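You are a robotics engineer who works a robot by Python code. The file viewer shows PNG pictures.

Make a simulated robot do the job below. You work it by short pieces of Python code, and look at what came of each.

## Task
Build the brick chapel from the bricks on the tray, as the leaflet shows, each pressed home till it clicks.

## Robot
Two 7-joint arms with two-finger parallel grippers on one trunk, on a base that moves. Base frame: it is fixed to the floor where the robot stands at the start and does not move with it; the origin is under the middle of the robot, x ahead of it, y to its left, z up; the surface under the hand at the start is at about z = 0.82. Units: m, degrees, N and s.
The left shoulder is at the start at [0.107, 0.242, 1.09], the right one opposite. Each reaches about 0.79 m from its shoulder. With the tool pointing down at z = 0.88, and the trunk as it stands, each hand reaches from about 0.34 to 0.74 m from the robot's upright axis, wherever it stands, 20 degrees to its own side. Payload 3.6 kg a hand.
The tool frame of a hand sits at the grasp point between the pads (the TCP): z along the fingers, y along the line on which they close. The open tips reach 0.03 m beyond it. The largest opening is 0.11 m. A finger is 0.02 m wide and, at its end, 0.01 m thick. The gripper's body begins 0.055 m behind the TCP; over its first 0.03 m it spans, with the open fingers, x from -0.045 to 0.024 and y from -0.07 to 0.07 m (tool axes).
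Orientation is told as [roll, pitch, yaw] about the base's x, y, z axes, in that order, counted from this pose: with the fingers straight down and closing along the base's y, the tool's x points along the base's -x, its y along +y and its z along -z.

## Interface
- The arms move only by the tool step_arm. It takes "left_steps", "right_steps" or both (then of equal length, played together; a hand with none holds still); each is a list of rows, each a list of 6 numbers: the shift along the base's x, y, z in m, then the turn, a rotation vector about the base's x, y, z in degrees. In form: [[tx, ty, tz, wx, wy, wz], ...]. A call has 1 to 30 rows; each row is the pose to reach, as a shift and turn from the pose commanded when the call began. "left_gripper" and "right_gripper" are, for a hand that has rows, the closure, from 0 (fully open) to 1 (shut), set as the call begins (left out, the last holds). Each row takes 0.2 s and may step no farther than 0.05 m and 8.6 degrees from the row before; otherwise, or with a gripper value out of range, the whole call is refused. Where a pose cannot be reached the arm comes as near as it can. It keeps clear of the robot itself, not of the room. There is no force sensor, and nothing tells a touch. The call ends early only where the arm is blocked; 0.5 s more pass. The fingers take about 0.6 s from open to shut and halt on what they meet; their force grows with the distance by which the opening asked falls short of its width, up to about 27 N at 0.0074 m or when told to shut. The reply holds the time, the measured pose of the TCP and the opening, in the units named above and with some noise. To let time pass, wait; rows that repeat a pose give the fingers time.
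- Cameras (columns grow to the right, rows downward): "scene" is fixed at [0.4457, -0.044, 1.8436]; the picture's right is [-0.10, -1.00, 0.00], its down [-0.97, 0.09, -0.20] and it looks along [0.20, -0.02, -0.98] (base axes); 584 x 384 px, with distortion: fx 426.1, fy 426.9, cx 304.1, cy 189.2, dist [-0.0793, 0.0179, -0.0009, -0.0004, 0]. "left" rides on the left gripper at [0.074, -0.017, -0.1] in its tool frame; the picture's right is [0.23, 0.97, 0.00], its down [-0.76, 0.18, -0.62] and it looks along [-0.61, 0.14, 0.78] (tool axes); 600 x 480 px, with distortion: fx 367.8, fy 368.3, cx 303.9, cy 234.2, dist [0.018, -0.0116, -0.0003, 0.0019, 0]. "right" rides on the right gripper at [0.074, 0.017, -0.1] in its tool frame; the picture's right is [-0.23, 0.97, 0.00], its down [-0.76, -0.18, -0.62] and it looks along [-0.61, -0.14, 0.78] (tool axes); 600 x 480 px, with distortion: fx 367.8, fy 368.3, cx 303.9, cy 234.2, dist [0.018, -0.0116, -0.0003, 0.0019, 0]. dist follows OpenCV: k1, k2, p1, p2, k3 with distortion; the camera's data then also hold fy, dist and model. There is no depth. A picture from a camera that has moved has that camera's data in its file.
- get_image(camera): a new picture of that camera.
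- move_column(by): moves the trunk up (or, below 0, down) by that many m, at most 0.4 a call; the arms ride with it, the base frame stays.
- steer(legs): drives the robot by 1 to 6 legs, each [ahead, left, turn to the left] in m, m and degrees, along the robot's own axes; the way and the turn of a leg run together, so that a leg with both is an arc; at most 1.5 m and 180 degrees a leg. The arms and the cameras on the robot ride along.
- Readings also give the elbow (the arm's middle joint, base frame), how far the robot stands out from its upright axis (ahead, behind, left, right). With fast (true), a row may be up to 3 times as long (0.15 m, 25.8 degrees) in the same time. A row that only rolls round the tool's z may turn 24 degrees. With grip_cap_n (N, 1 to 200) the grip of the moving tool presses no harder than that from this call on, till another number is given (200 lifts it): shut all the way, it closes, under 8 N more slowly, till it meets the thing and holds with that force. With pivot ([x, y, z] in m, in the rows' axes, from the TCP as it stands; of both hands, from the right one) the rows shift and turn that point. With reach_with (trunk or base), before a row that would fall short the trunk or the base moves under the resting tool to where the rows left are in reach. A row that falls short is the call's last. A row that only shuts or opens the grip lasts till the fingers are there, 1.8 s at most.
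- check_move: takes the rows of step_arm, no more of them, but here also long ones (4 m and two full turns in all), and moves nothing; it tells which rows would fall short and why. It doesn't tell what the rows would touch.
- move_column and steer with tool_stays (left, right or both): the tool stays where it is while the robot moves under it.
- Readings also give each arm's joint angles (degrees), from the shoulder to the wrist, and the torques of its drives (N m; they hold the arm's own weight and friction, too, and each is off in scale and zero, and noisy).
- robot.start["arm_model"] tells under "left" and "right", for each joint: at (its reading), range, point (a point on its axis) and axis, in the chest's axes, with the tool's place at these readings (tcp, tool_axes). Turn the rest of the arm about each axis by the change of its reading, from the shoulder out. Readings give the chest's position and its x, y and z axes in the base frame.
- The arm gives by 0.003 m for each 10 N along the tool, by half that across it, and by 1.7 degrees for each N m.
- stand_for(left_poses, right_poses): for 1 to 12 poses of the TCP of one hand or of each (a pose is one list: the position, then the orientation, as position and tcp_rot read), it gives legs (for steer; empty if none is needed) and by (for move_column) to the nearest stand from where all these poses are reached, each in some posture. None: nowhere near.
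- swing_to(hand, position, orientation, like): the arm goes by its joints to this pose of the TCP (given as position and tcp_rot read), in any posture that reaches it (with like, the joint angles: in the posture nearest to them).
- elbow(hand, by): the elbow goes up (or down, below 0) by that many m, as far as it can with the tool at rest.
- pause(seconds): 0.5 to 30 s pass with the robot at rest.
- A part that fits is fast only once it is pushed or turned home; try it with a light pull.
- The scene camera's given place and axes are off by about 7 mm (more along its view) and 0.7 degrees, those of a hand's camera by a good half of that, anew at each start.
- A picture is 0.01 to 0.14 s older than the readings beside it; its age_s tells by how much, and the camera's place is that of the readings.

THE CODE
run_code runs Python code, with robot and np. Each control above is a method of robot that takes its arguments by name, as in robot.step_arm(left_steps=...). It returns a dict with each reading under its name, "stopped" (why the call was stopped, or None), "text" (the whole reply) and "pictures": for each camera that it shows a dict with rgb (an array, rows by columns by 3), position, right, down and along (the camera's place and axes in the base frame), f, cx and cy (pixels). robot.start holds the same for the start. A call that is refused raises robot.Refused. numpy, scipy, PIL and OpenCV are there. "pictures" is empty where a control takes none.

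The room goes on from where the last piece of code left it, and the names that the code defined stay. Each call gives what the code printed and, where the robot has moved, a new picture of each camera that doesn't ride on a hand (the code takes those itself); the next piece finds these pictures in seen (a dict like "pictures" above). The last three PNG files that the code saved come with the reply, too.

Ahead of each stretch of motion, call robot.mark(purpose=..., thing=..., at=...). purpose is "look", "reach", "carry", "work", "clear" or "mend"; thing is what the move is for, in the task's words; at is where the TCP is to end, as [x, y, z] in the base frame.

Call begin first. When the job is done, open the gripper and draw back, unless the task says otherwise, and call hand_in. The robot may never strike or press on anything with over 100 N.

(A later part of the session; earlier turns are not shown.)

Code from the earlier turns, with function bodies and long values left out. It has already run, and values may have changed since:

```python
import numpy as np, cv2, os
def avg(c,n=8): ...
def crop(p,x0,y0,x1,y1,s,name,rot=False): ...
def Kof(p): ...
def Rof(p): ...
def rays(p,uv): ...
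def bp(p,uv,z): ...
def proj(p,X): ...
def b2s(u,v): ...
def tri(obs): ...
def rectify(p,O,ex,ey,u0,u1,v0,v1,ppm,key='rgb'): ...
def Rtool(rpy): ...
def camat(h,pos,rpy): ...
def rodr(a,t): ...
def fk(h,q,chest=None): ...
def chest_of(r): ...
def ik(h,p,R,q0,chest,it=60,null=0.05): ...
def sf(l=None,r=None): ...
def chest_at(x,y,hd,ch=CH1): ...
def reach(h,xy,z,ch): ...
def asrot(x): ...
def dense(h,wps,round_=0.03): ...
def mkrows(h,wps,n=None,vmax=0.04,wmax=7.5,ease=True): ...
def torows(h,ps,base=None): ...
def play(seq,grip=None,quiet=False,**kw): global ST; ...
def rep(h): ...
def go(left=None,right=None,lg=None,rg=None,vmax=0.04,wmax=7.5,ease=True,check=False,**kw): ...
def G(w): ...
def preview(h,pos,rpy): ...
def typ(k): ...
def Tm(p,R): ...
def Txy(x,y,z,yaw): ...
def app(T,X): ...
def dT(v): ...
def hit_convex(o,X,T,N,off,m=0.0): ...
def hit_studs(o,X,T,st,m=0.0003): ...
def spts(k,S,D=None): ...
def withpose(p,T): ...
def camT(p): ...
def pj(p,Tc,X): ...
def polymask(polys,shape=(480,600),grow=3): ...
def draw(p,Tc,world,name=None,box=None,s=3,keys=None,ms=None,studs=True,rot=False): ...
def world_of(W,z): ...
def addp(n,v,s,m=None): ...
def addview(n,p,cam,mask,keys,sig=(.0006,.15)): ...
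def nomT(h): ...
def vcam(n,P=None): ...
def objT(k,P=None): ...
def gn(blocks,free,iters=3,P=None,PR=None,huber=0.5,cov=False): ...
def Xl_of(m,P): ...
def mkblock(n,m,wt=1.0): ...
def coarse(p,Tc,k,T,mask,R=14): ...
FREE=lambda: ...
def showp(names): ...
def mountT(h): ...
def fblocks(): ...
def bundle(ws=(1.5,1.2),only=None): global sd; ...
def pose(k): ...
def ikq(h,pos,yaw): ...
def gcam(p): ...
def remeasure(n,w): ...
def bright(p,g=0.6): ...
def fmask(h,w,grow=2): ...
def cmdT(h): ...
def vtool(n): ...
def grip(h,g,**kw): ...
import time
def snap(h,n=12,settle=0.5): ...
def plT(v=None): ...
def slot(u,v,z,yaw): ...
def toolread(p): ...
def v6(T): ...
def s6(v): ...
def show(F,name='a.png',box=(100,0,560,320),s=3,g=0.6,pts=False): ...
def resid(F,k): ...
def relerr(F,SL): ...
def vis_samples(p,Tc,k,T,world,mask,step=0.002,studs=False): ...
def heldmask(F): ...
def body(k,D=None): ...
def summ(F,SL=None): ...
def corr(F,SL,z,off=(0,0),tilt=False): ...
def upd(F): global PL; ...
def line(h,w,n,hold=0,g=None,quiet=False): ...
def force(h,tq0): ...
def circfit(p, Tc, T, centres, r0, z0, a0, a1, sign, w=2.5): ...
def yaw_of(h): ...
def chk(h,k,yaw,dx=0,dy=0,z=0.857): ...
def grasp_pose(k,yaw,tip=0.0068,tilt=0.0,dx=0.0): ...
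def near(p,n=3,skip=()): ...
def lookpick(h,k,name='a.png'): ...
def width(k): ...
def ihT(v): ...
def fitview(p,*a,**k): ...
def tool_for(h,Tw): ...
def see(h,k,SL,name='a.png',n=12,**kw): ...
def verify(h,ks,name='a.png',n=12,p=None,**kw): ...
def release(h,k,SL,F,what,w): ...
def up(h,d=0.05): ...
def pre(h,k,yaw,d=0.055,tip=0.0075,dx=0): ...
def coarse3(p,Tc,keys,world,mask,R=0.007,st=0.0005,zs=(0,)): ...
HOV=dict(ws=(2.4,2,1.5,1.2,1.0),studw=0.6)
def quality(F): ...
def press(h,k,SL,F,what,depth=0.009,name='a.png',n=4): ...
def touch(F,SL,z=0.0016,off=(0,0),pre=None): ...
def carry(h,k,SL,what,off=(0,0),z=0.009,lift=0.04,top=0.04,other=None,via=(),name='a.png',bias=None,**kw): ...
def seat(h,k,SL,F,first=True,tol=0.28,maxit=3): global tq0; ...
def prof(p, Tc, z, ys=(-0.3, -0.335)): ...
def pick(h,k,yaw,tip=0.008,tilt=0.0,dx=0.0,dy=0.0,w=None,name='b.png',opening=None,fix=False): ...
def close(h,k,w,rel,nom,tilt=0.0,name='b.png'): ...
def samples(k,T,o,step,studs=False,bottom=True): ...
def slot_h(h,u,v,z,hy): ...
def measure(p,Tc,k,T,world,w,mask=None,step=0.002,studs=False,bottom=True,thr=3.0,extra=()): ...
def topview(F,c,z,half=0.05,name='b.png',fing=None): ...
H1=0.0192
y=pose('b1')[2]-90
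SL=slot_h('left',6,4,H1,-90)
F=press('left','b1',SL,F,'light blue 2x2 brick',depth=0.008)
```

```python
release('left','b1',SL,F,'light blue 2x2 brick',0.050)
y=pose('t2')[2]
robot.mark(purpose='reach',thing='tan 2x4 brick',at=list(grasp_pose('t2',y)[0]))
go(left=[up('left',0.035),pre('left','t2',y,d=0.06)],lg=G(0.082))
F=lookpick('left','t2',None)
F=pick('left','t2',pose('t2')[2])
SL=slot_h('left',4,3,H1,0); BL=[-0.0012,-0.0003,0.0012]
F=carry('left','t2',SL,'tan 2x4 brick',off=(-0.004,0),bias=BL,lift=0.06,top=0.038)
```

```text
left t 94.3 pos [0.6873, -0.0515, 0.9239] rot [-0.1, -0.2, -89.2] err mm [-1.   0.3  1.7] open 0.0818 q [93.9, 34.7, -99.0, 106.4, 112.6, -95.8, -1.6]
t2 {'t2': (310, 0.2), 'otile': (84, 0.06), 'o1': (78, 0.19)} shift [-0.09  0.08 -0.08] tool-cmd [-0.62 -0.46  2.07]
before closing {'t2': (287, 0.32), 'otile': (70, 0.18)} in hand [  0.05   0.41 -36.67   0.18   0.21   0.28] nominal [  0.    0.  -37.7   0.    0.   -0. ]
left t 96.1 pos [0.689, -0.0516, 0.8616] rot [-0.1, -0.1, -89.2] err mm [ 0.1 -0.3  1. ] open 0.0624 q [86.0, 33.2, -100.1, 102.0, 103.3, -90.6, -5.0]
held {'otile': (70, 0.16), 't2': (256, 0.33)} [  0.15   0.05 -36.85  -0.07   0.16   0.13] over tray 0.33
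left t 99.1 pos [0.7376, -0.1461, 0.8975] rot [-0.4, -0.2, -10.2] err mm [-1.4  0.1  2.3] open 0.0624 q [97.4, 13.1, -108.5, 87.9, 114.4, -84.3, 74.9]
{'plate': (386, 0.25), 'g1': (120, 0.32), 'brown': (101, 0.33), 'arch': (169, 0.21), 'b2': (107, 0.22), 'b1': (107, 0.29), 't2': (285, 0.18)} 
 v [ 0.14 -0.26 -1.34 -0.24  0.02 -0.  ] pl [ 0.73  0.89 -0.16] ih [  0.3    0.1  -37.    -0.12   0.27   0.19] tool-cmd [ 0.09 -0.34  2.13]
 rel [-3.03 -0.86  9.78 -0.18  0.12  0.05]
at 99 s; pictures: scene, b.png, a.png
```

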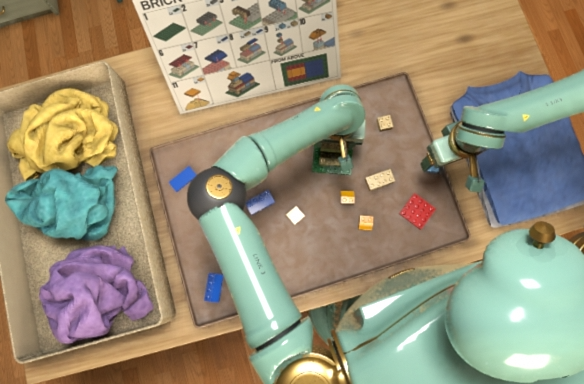

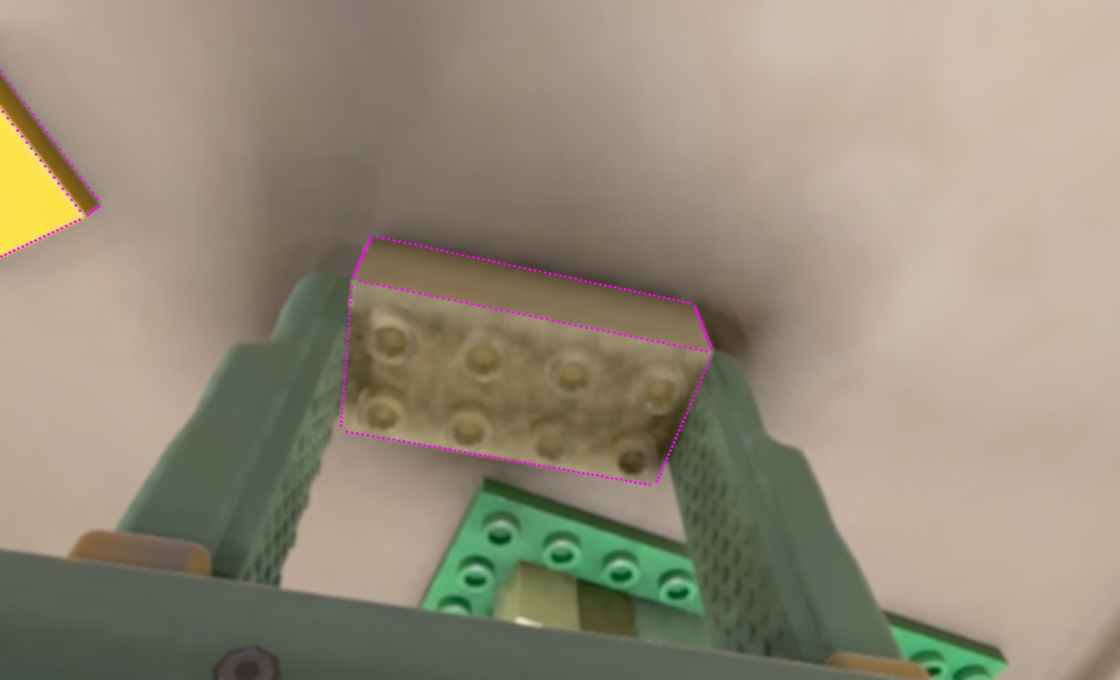

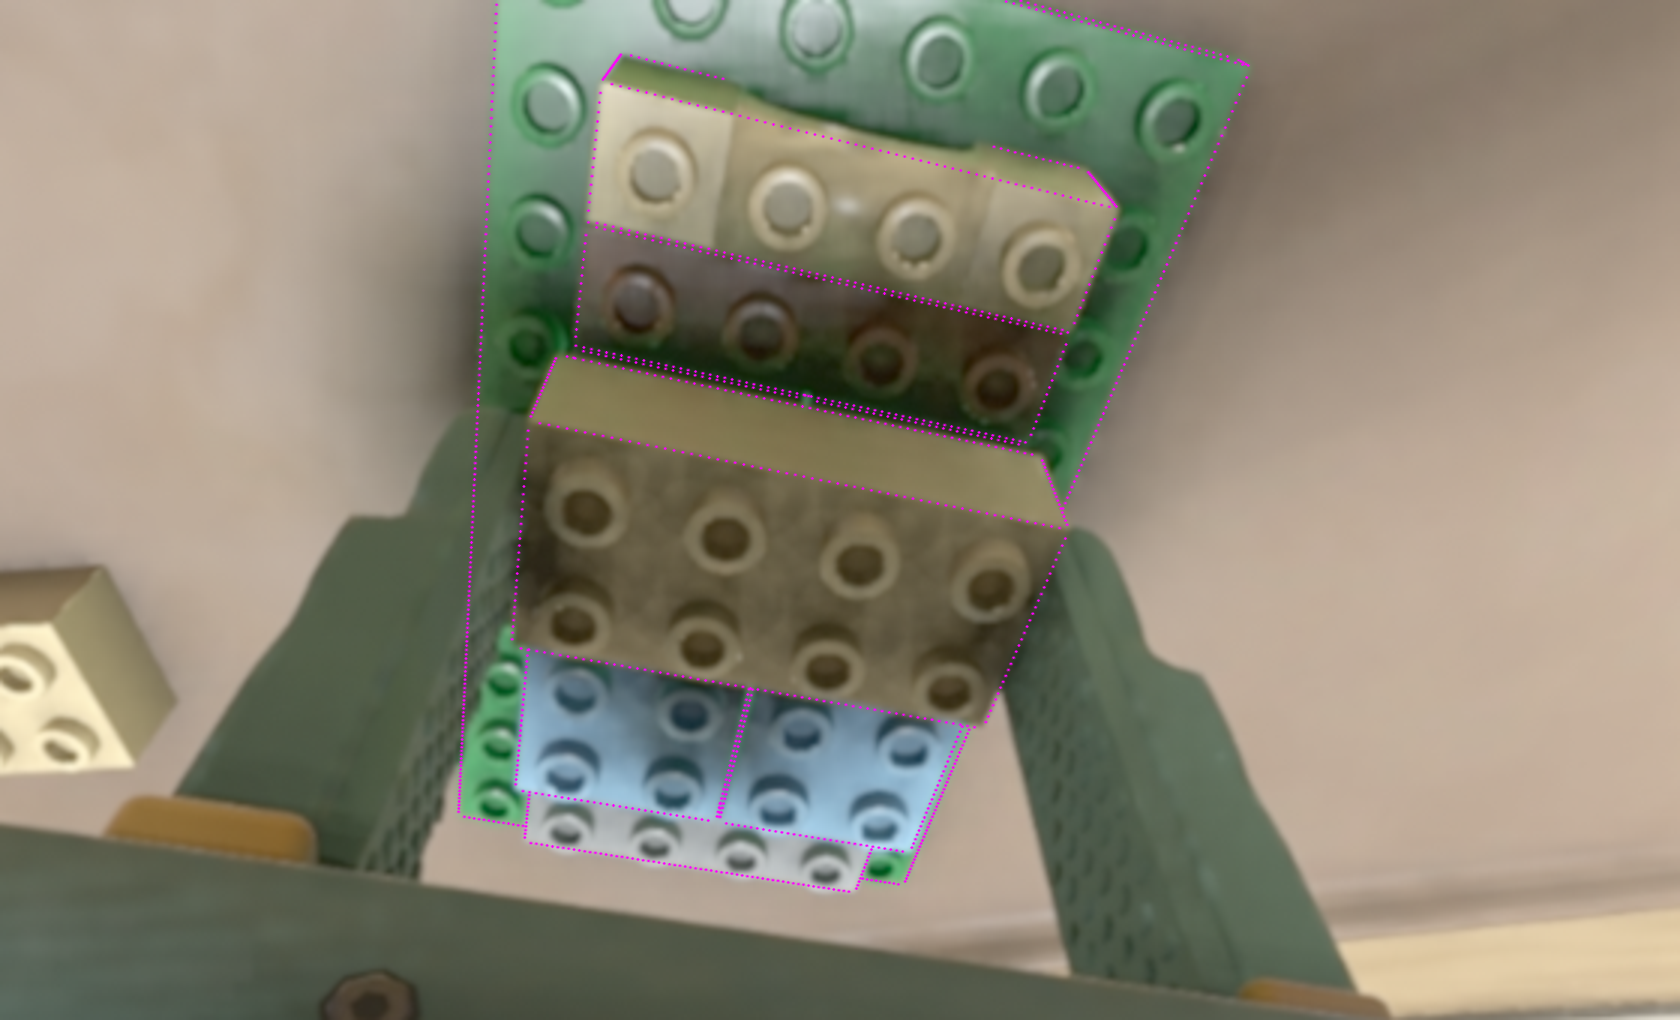

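```python
F=seat('left','t2',SL,F)
F=press('left','t2',SL,F,'tan 2x4 brick',depth=0.0105)
```

```text
{'plate': (362, 0.24), 'g1': (119, 0.25), 'brown': (102, 0.32), 'arch': (169, 0.22), 'b2': (108, 0.19), 'b1': (109, 0.27), 't2': (287, 0.21)} 
 v [ 0.03  0.   -1.93 -0.17 -0.02  0.  ] pl [ 0.15 -0.06  0.09] ih [  0.34   0.13 -37.03  -0.09   0.18   0.21] tool-cmd [ 0.17 -0.45  3.89]
 rel [ 0.13  0.04  3.33 -0.09 -0.21 -0.03]
{'plate': (372, 0.29), 'g1': (116, 0.2), 'brown': (100, 0.41), 'arch': (171, 0.23), 'b2': (109, 0.22), 'b1': (113, 0.21), 't2': (248, 0.16)} 
 v [ 0.05 -0.01 -0.44 -0.25 -0.08 -0.  ] pl [ 0.23  0.01 -0.06] ih [  0.28   0.13 -36.77  -0.04   0.06   0.21] tool-cmd [ 0.27 -0.53 11.41]
 rel [ 0.07 -0.02  0.17  0.08 -0.51  0.04]
force [ -0.7  -0.8 -19.9] open 0.0624
at 101 s; pictures: scene, a.png
```

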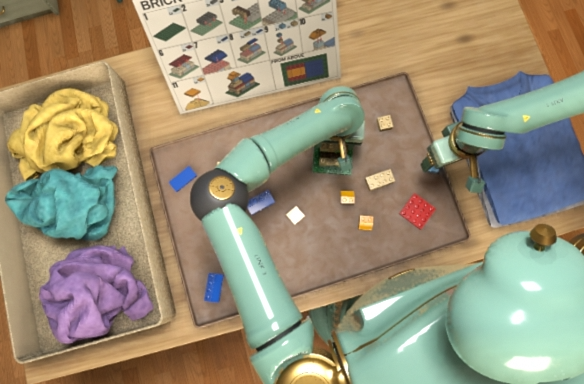

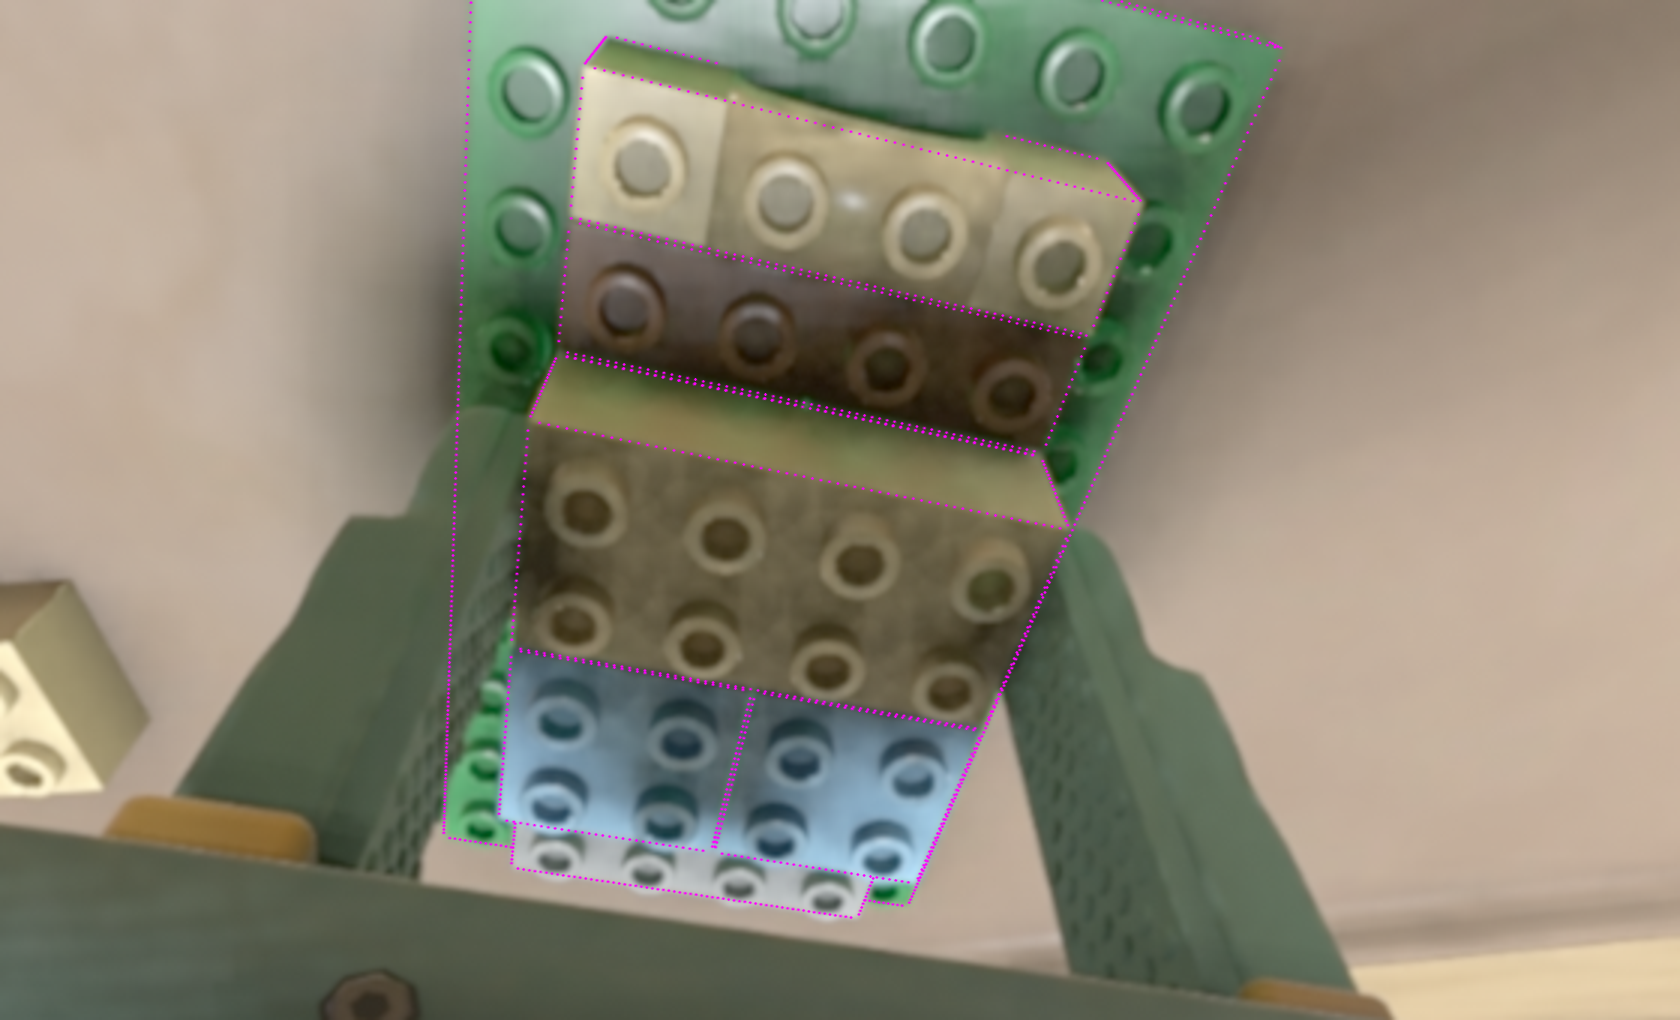

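```python
release('left','t2',SL,F,'tan 2x4 brick',0.082)
y=pose('t4')[2]
robot.mark(purpose='reach',thing='tan 2x4 brick',at=list(grasp_pose('t4',y)[0]))
go(left=[up('left',0.035),pre('left','t4',y,d=0.055)])
F=lookpick('left','t4',None)
F=pick('left','t4',pose('t4')[2])
SL=slot_h('left',2,3,H1,0); BL=[-0.0006,-0.0004,0.0017]
F=carry('left','t4',SL,'tan 2x4 brick',off=(-0.004,0),bias=BL,lift=0.05,top=0.038)
```

```text
left t 104.8 pos [0.5767, 0.1306, 0.9183] rot [-0.2, -0.1, -59.9] err mm [-1.2 -0.3  1.1] open 0.0815 q [97.9, 72.9, -106.5, 121.6, 108.1, -90.5, 2.5]
t4 {'t4': (349, 0.2), 's1': (303, 0.19), 'r1': (454, 0.19), 'tile': (108, 0.24)} shift [ 0.05 -0.08  0.15] tool-cmd [-1.41 -0.69  2.19]
before closing {'t4': (325, 0.28), 'r1': (248, 0.23), 's1': (58, 0.18)} in hand [ -0.29   0.05 -37.63   0.15   0.04   0.25] nominal [ -0.    0.  -37.7   0.    0.    0. ]
left t 106.8 pos [0.5786, 0.1316, 0.8614] rot [-0.3, 0.0, -59.9] err mm [-0.8  0.1  0.9] open 0.0623 q [89.8, 69.6, -107.8, 116.8, 98.7, -81.5, -0.3]
held {'r1': (306, 0.23), 's1': (55, 0.15), 't4': (275, 0.33)} [ -0.     0.03 -36.81   0.    -0.32   0.15] over tray 0.13
left t 109.6 pos [0.7068, -0.14, 0.8964] rot [-0.1, -0.1, -10.1] err mm [-1.3 -0.3  1.7] open 0.0623 q [99.5, 16.8, -110.3, 97.3, 112.5, -82.9, 80.3]
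{'plate': (408, 0.26), 'arch': (66, 0.21), 'b2': (54, 0.15), 'b1': (56, 0.24), 't2': (200, 0.24), 't4': (283, 0.2)} 
 v [-0.34  0.12 -1.34  0.02  0.01 -0.  ] pl [-1.4  -0.24  0.02] ih [ -0.01   0.13 -36.69  -0.03  -0.04   0.18] tool-cmd [-0.75 -0.12  1.8 ]
 rel [-2.83  0.81  9.22 -0.09 -0.09  0.14]
at 110 s; pictures: scene, b.png, a.png
```

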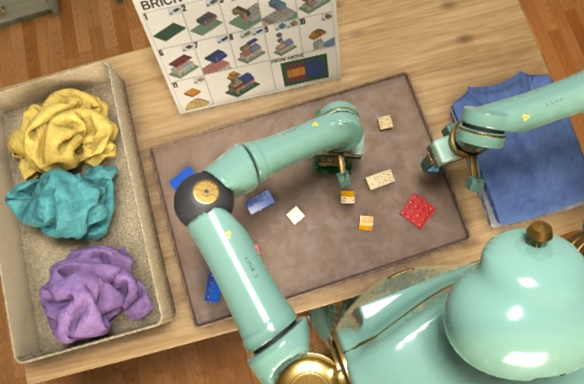

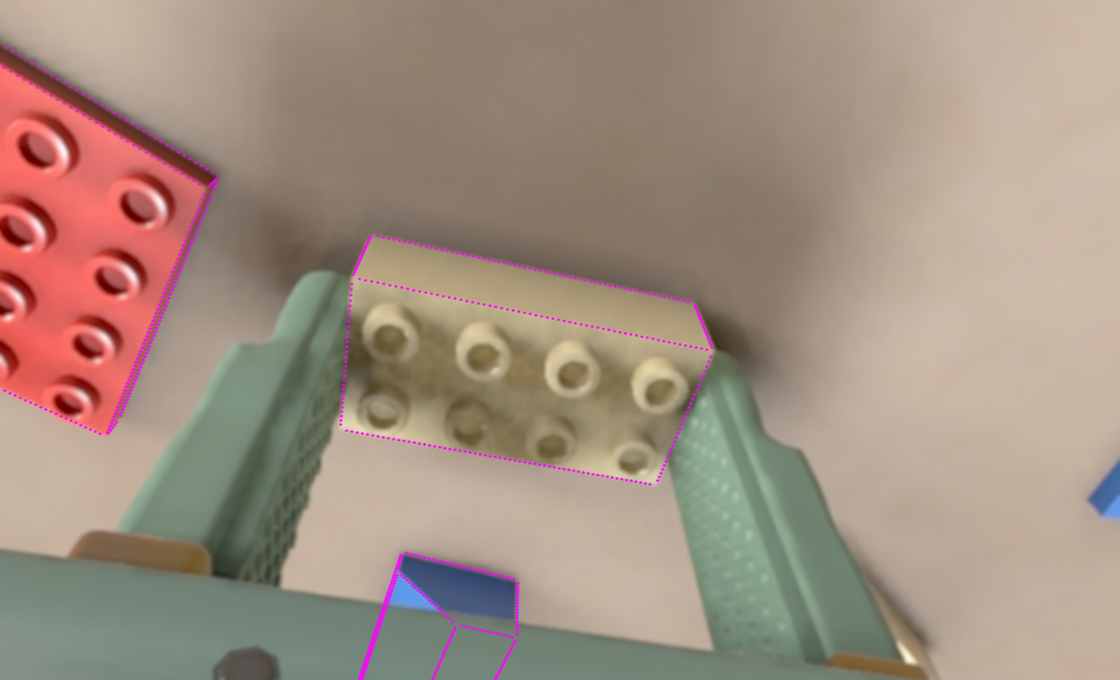

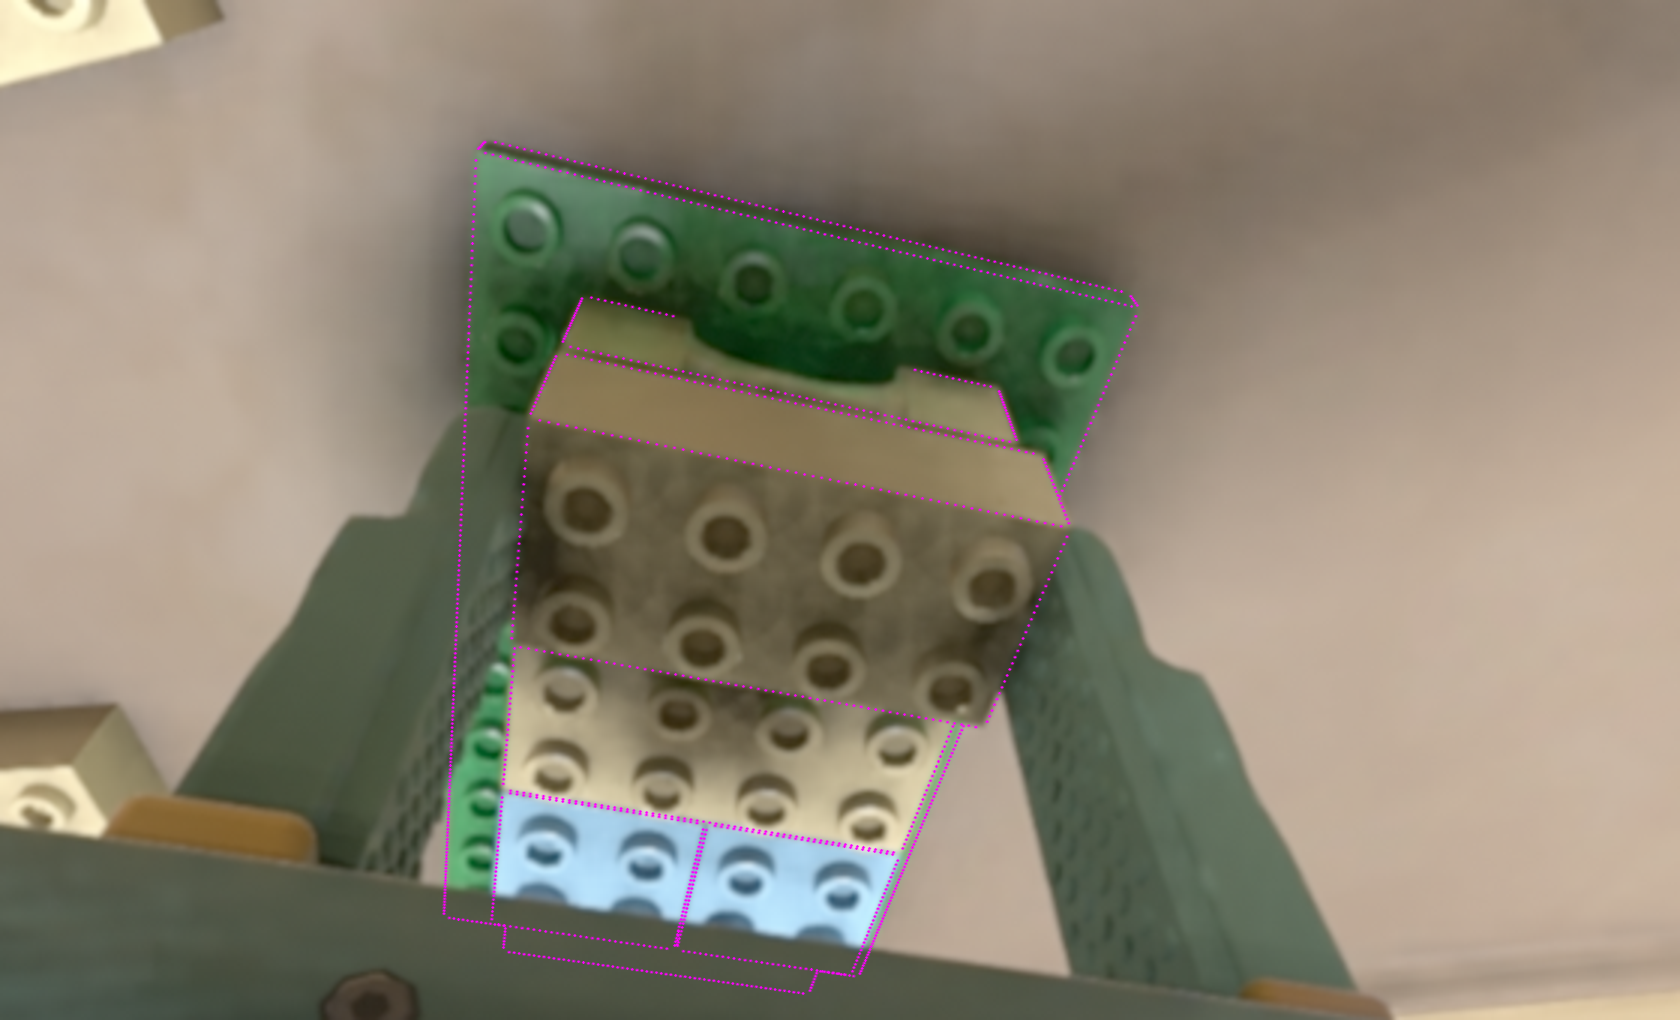

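```python
F=seat('left','t4',SL,F)
F=press('left','t4',SL,F,'tan 2x4 brick',depth=0.012)
```

```text
{'plate': (431, 0.28), 'arch': (81, 0.28), 'b2': (54, 0.16), 'b1': (52, 0.24), 't2': (202, 0.19), 't4': (280, 0.17)} 
 v [-0.1  -0.18 -1.54 -0.21 -0.19  0.  ] pl [-0.28  0.77 -0.09] ih [ -0.06   0.12 -36.63  -0.04  -0.02   0.16] tool-cmd [-0.96  0.51  3.43]
 rel [ 0.16 -0.03  3.29  0.18 -0.27  0.14]
{'plate': (417, 0.25), 'arch': (79, 0.29), 'b2': (41, 0.3), 'b1': (41, 0.32), 't2': (202, 0.22), 't4': (250, 0.19)} 
 v [ 0.05  0.06 -0.75 -0.37 -0.2   0.  ] pl [ 0.16 -0.28  0.03] ih [ -0.07   0.11 -36.35  -0.06  -0.23   0.16] tool-cmd [-0.93  0.22 12.78]
 rel [ 0.14 -0.05  0.06  0.14 -0.66  0.18]
force [  0.3  -1.9 -24.8] open 0.0623
at 112 s; pictures: scene, a.png
```

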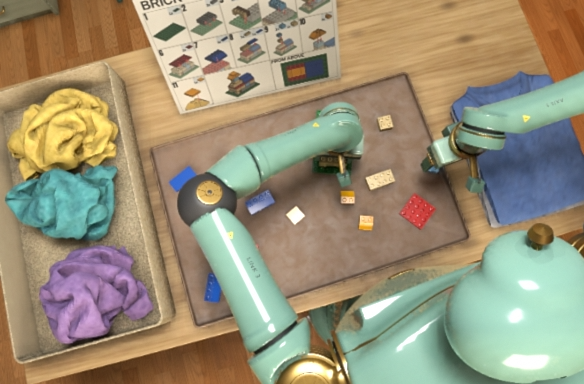

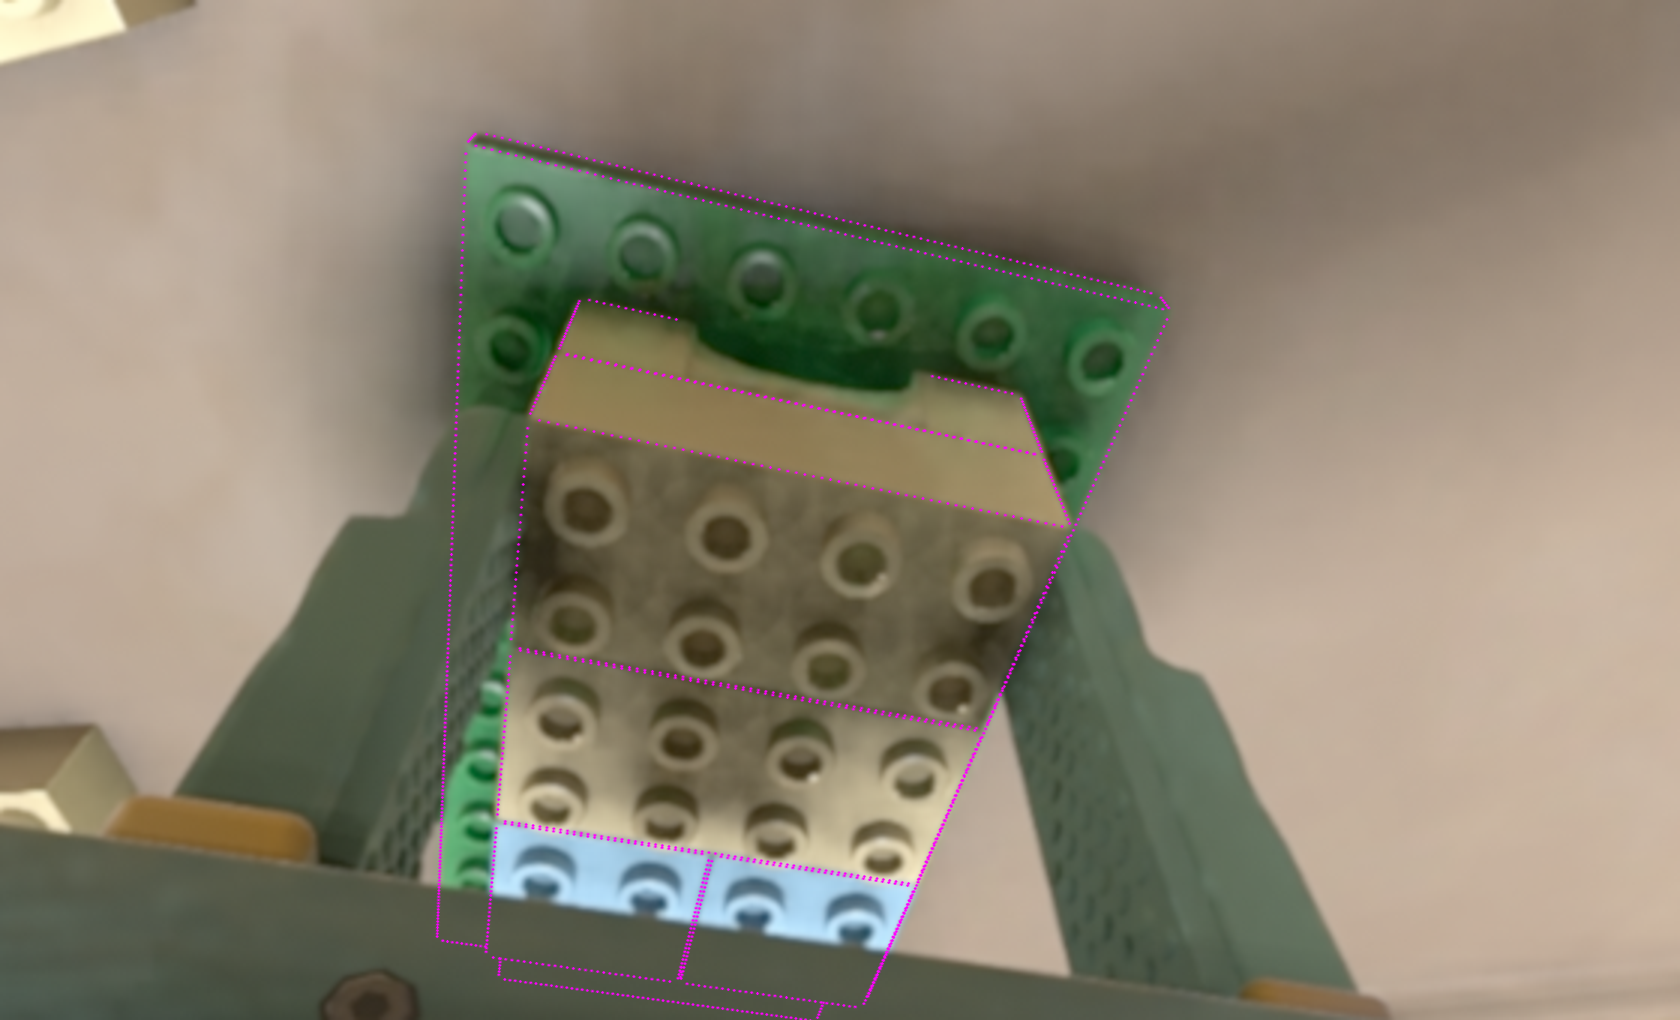

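```python
release('left','t4',SL,F,'tan 2x4 brick',0.082)
y=pose('t3')[2]
robot.mark(purpose='reach',thing='tan 2x4 brick',at=list(grasp_pose('t3',y)[0]))
go(left=[up('left',0.035),pre('left','r1',pose('r1')[2],d=0.055,tip=0.001)],right=[pre('right','t3',y)])
F=lookpick('right','t3',None)
F=pick('right','t3',pose('t3')[2])
SL=slot_h('right',8,3,H1,0); BRt=[-0.0005,-0.0005,0.0014]
F=carry('right','t3',SL,'tan 2x4 brick',off=(0.004,0),bias=BRt,lift=0.065,top=0.038)
```

```text
left t 115.4 pos [0.4908, 0.0824, 0.9131] rot [-0.2, 0.0, 8.0] err mm [ 0.1 -0.3  2.4] open 0.0815 q [108.9, 81.1, -123.5, 142.3, 98.8, -89.1, 83.2]
right t 115.4 pos [0.6496, -0.2499, 0.9181] rot [-0.1, 0.0, 13.9] err mm [-1.  -0.8  0.9] open 0.0794 q [102.7, 20.1, -110.2, 117.1, -119.6, 85.0, -107.4]
t3 {'t3': (352, 0.2), 'o1': (193, 0.15), 'b3': (225, 0.16), 't22': (169, 0.13)} shift [-0.16  0.07  0.07] tool-cmd [-0.52 -0.25  0.8 ]
before closing {'t3': (329, 0.35), 'o1': (129, 0.14), 'b3': (108, 0.23)} in hand [  0.27  -0.49 -37.83   0.12   0.15   0.07] nominal [ -0.    0.  -37.7   0.    0.    0. ]
right t 117.2 pos [0.651, -0.2479, 0.862] rot [-0.2, 0.0, 14.0] err mm [-0.   0.9  0.1] open 0.0626 q [96.5, 18.3, -114.4, 112.9, -124.8, 80.4, -105.5]
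held {'o1': (128, 0.15), 'b3': (106, 0.19), 't3': (284, 0.28)} [ -0.17  -0.07 -37.59  -0.    -0.2    0.06] over tray 0.54
right t 119.3 pos [0.8086, -0.1575, 0.898] rot [0.1, 0.0, -10.0] err mm [-0.5 -0.1  2.2] open 0.0626 q [96.6, 2.0, -108.5, 63.1, -108.1, 86.3, -120.6]
{'plate': (152, 0.62), 'g1': (14, 0.33), 'b2': (124, 0.23), 'b1': (124, 0.2), 't2': (72, 0.25), 't3': (289, 0.31)} 
 v [-0.31  0.16 -0.71  0.18  0.07  0.01] pl [-1.34 -0.4   0.19] ih [ -0.3   -0.09 -37.5   -0.02  -0.24   0.12] tool-cmd [-0.66  0.33  2.4 ]
 rel [ 4.82  1.14 10.09 -0.17 -0.24 -0.11]
at 119 s; pictures: scene, b.png, a.png
```

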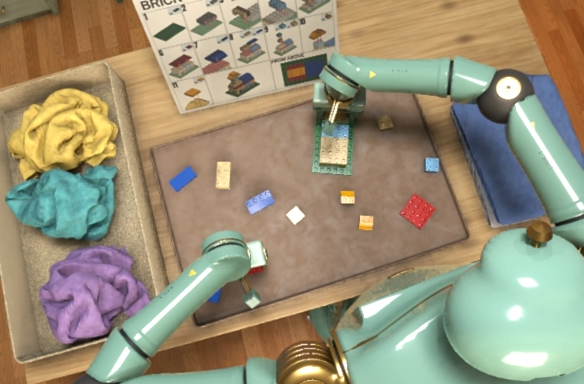

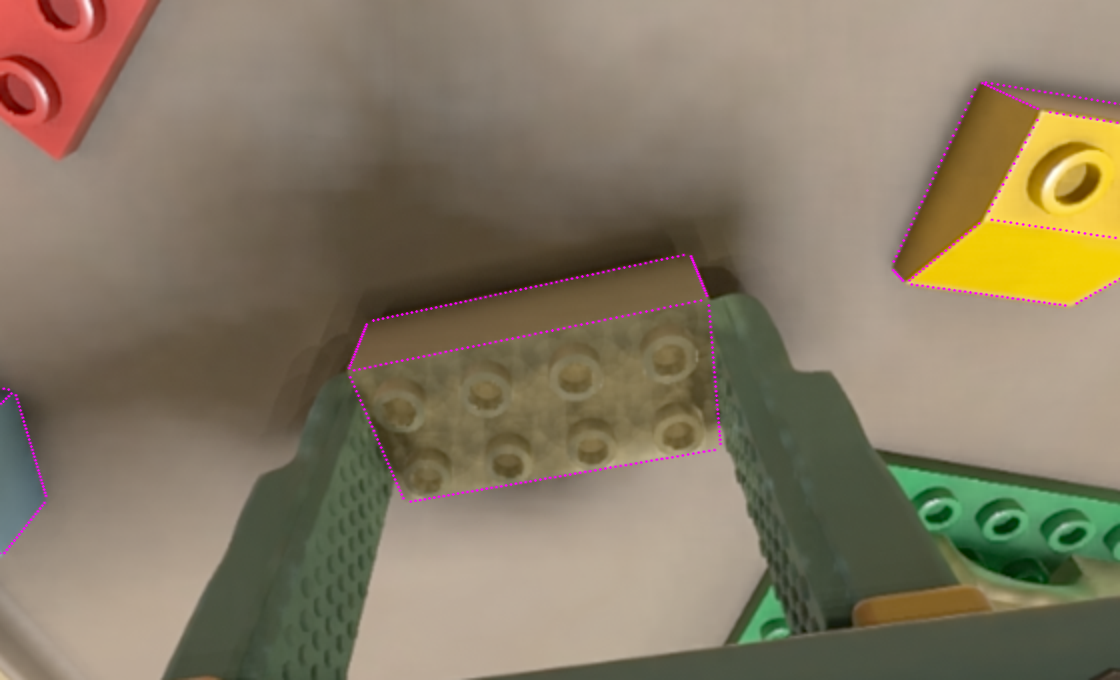

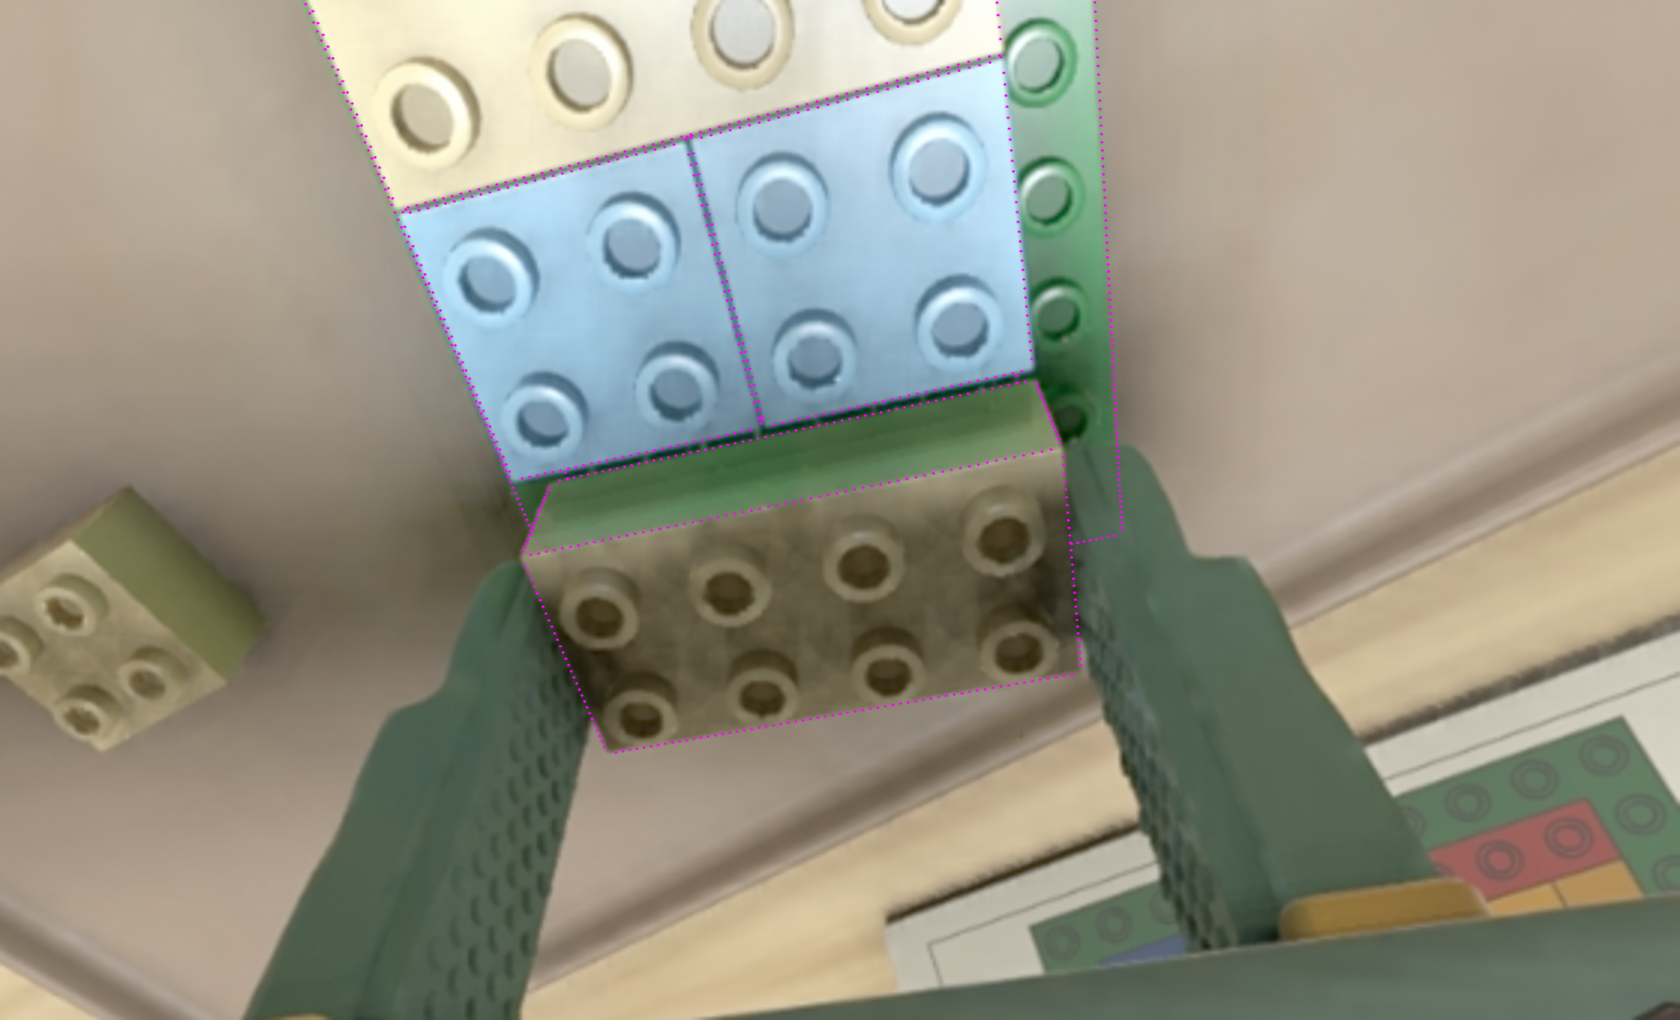

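```python
_measure2=measure; _ec={}
def measure(p,Tc,k,T,world,w,mask=None,step=0.002,studs=False,bottom=True,thr=3.0,extra=()):
    m=_measure2(p,Tc,k,T,world,w,mask,step,studs,bottom,thr,extra)
    if m is None or mask is None: return m
    key=(id(p),Tc.tobytes(),b''.join(world[a].tobytes() for a in world))
    if _ec.get('key')!=key:
        _ec['key']=key; _ec['e']={}
        for a in world:
            if np.linalg.norm(world[a][:3,3]-Tc[:3,3])<0.3:
                X,n=vis_samples(p,Tc,a,world[a],world,mask,step=0.001)
                if len(X): _ec['e'][a]=(pj(p,Tc,X),n,X)
    o=[v for a,v in _ec['e'].items() if a!=k]
    if not o: return m
    UV,N,XX=[np.vstack([v[i] for v in o]) for i in range(3)]; uv=m['uv']-m['ds'][:,None]*m['n']; X=app(T,m['Xl'])
    d=UV[None]-uv[:,None]; dn=np.abs(np.sum(d*m['n'][:,None],2)); dt=np.abs(d[...,0]*m['n'][:,None,1]-d[...,1]*m['n'][:,None,0])
    far=np.linalg.norm(XX[None]-X[:,None],axis=2)>0.0025
    keep=~((m['S'][:,0]==0)&np.any((dn<2.8)&(dt<2)&(np.abs(m['n']@N.T)>0.9)&far,1))
    if keep.sum()<3: return None
    return {a:(b[keep] if isinstance(b,np.ndarray) else b) for a,b in m.items()}
t=time.time(); F=fitview(F['p'],'t3',**HOV); summ(F,SL); print(time.time()-t)
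F=seat('right','t3',SL,F)
F=press('right','t3',SL,F,'tan 2x4 brick',depth=0.012)
```

```text
{'plate': (110, 0.29), 'g1': (13, 0.32), 'b2': (104, 0.17), 'b1': (124, 0.17), 't2': (60, 0.19), 't3': (289, 0.32)} 
 v [-0.08 -0.01 -0.47 -0.15  0.11 -0.  ] pl [-0.31  0.09 -0.03] ih [ -0.31  -0.09 -37.48  -0.01  -0.24   0.13] tool-cmd [-0.92  0.2   2.16]
 rel [ 4.87  1.19  9.87  0.17 -0.19 -0.05]
4.819003105163574
{'plate': (88, 0.3), 'b2': (102, 0.24), 'b1': (123, 0.16), 't2': (92, 0.18), 't3': (225, 0.25)} 
 v [ 0.12  0.    0.01 -0.1  -0.03  0.  ] pl [ 0.46 -0.09  0.01] ih [ -0.49  -0.07 -37.44   0.01   0.13   0.15] tool-cmd [-0.48  0.06  4.21]
 rel [-0.06 -0.05  3.69  0.19 -0.02 -0.04]
{'plate': (88, 0.34), 'b2': (103, 0.2), 'b1': (104, 0.17), 't2': (111, 0.16), 't3': (189, 0.22)} 
 v [ 0.19  0.15 -0.66 -0.14  0.05  0.01] pl [ 0.64 -0.74 -0.02] ih [ -0.57  -0.09 -37.34  -0.11   0.65   0.19] tool-cmd [ 0.1  -0.71 12.96]
 rel [-0.17 -0.04  0.07  0.17  0.48 -0.06]
force [ -1.    2.9 -27.7] open 0.0626
at 121 s; pictures: scene, a.png
```

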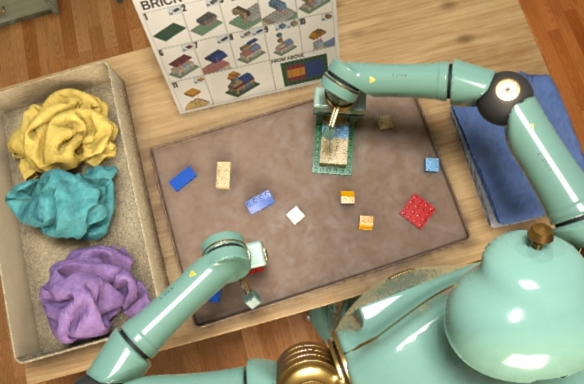

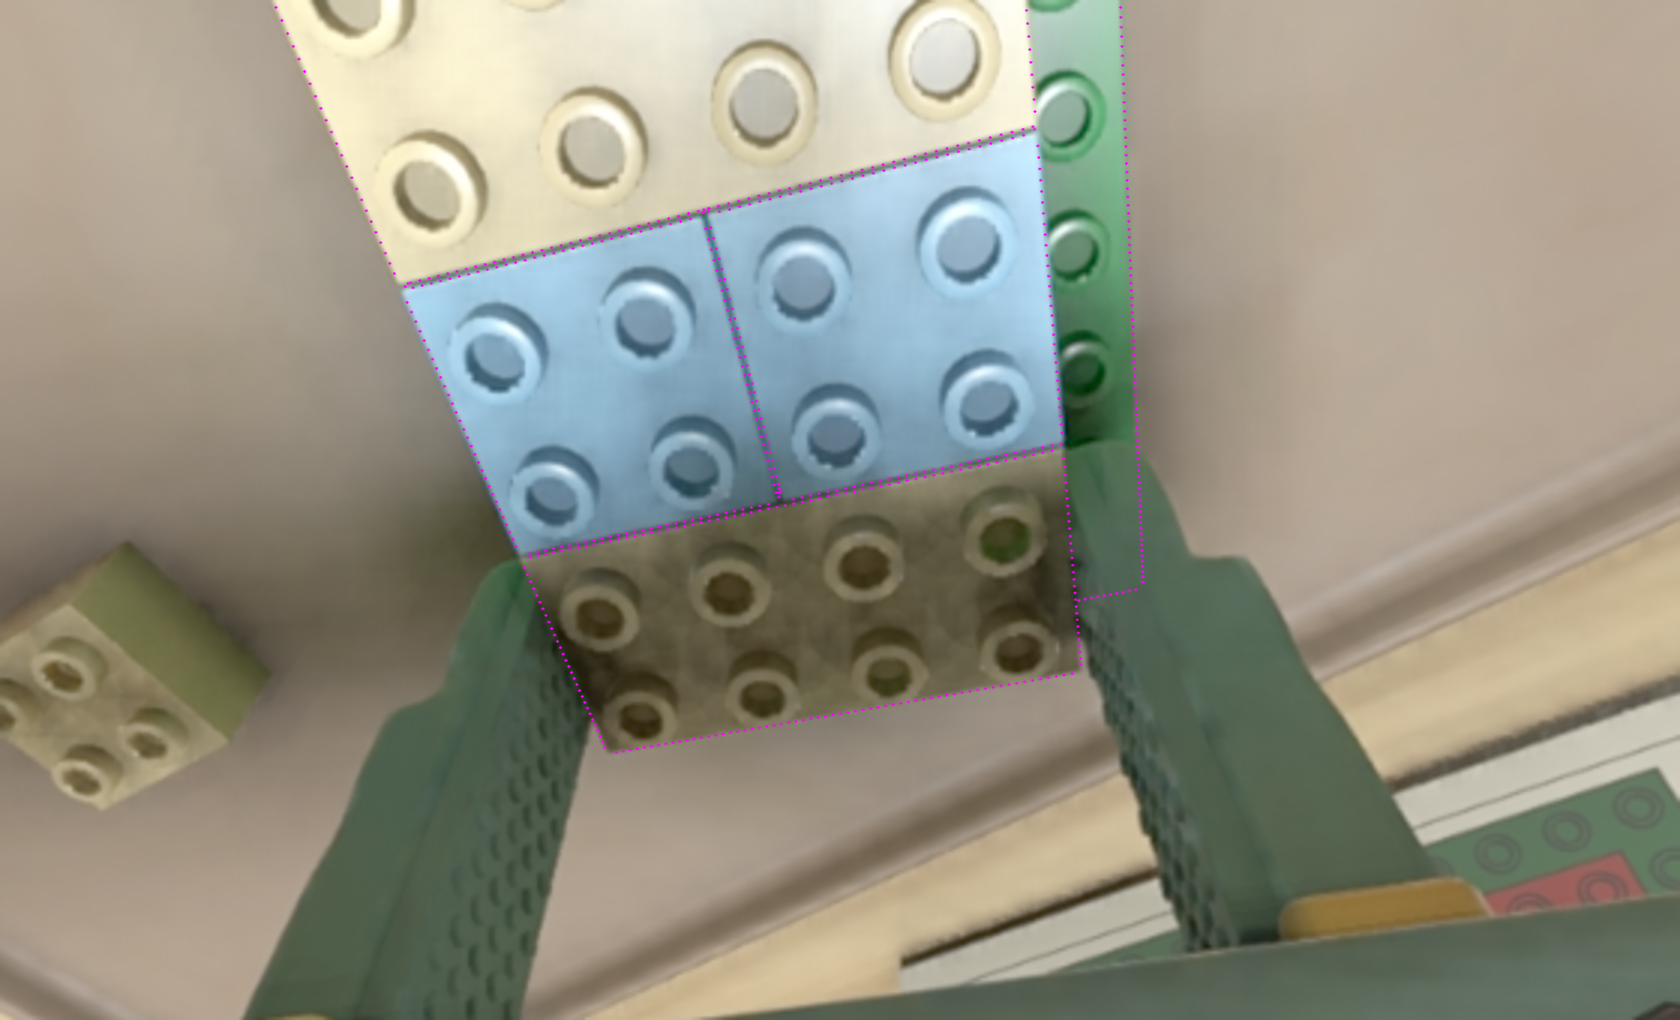

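```python
release('right','t3',SL,F,'tan 2x4 brick',0.082)
y=pose('r2')[2]
robot.mark(purpose='reach',thing='red 4x4 plate',at=list(grasp_pose('r2',y,0.0012)[0]))
go(right=[up('right',0.035),pre('right','r2',y,tip=0.0012,d=0.05)])
F=lookpick('right','r2',None)
F=pick('right','r2',pose('r2')[2],tip=0.0012,fix=0.0007)
```

```text
right t 124.8 pos [0.5675, -0.3314, 0.9064] rot [-0.1, 0.1, -43.4] err mm [-0.3 -0.2  0.5] open 0.0813 q [94.4, 30.9, -110.5, 140.8, -137.8, 94.0, -38.2]
r2 {'r2': (546, 0.15), 'b3': (212, 0.1)} shift [ 0.22 -0.19  0.16] tool-cmd [ 0.09 -0.77  0.88]
before closing {'r2': (523, 0.17)} in hand [ -0.18   0.81 -31.62   0.1    0.03   0.23] nominal [  0.    0.  -30.9   0.    0.    0. ]
before closing {'r2': (526, 0.17)} in hand [ -0.42   0.48 -31.07   0.08   0.02   0.25] nominal [  0.    0.  -30.9   0.    0.    0. ]
right t 127.1 pos [0.5667, -0.3308, 0.8553] rot [-0.1, 0.0, -43.4] err mm [-1.1 -0.3  1. ] open 0.0629 q [88.3, 29.7, -116.2, 135.9, -145.5, 90.1, -37.1]
held {'r2': (485, 0.2)} [  0.21  -0.1  -30.17   0.05  -0.17   0.21] over tray 0.76
at 127 s; pictures: scene, b.png
```

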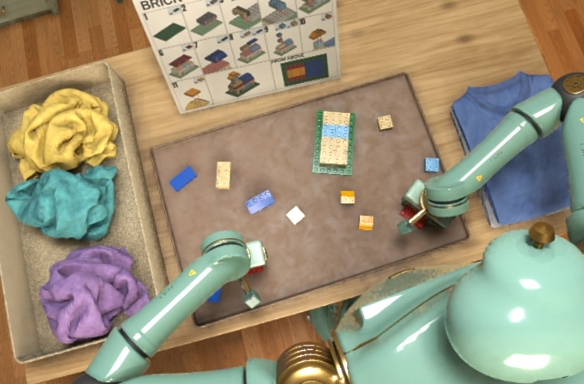

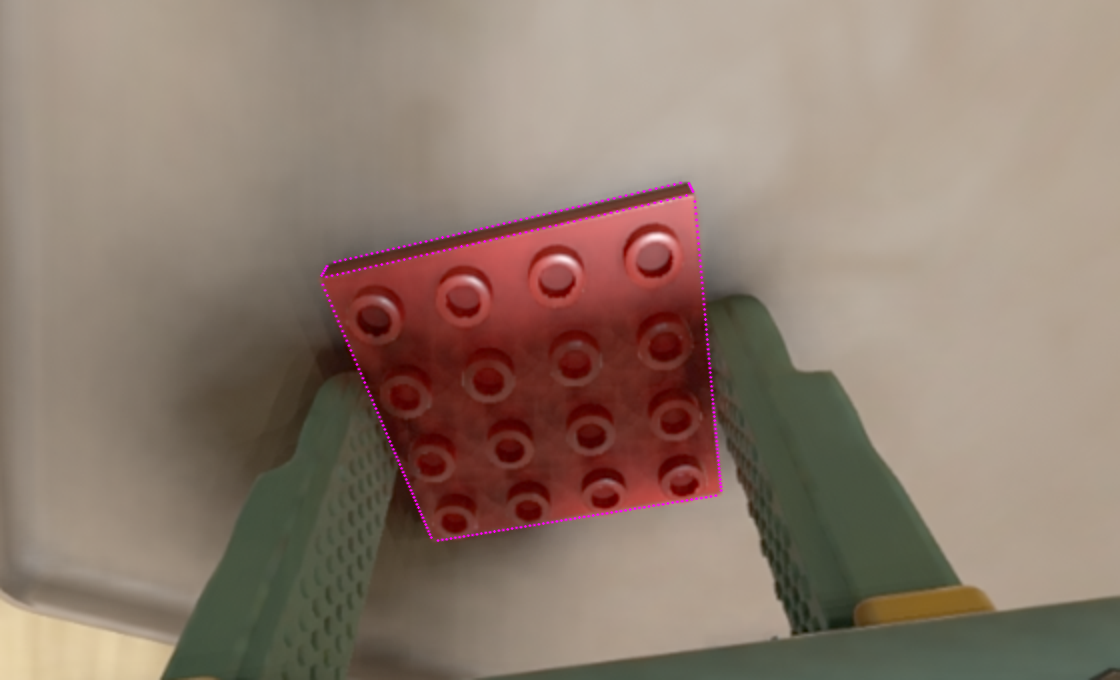

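```python
SL=slot_h('right',7,3,2*H1,0); BRt=[-0.0004,-0.0004,0.0016]
F=carry('right','r2',SL,'red 4x4 plate',bias=BRt,lift=0.06,top=0.028,z=0.008)
```

```text
right t 129.8 pos [0.7883, -0.1538, 0.9088] rot [0.0, 0.1, -10.0] err mm [-0.1  1.2  2.4] open 0.0629 q [97.8, 2.8, -108.5, 68.9, -108.6, 86.4, -115.9]
{'plate': (141, 0.24), 't2': (190, 0.15), 'r2': (479, 0.25)} 
 v [-0.32 -0.21 -0.52 -0.09  0.11 -0.  ] pl [-1.12  1.07  0.02] ih [  0.26  -0.11 -30.28   0.1   -0.11   0.26] tool-cmd [-0.32  0.65  2.36]
 rel [ 1.24  0.25  8.64  0.27 -0.1   0.09]
at 130 s; pictures: scene, a.png
```

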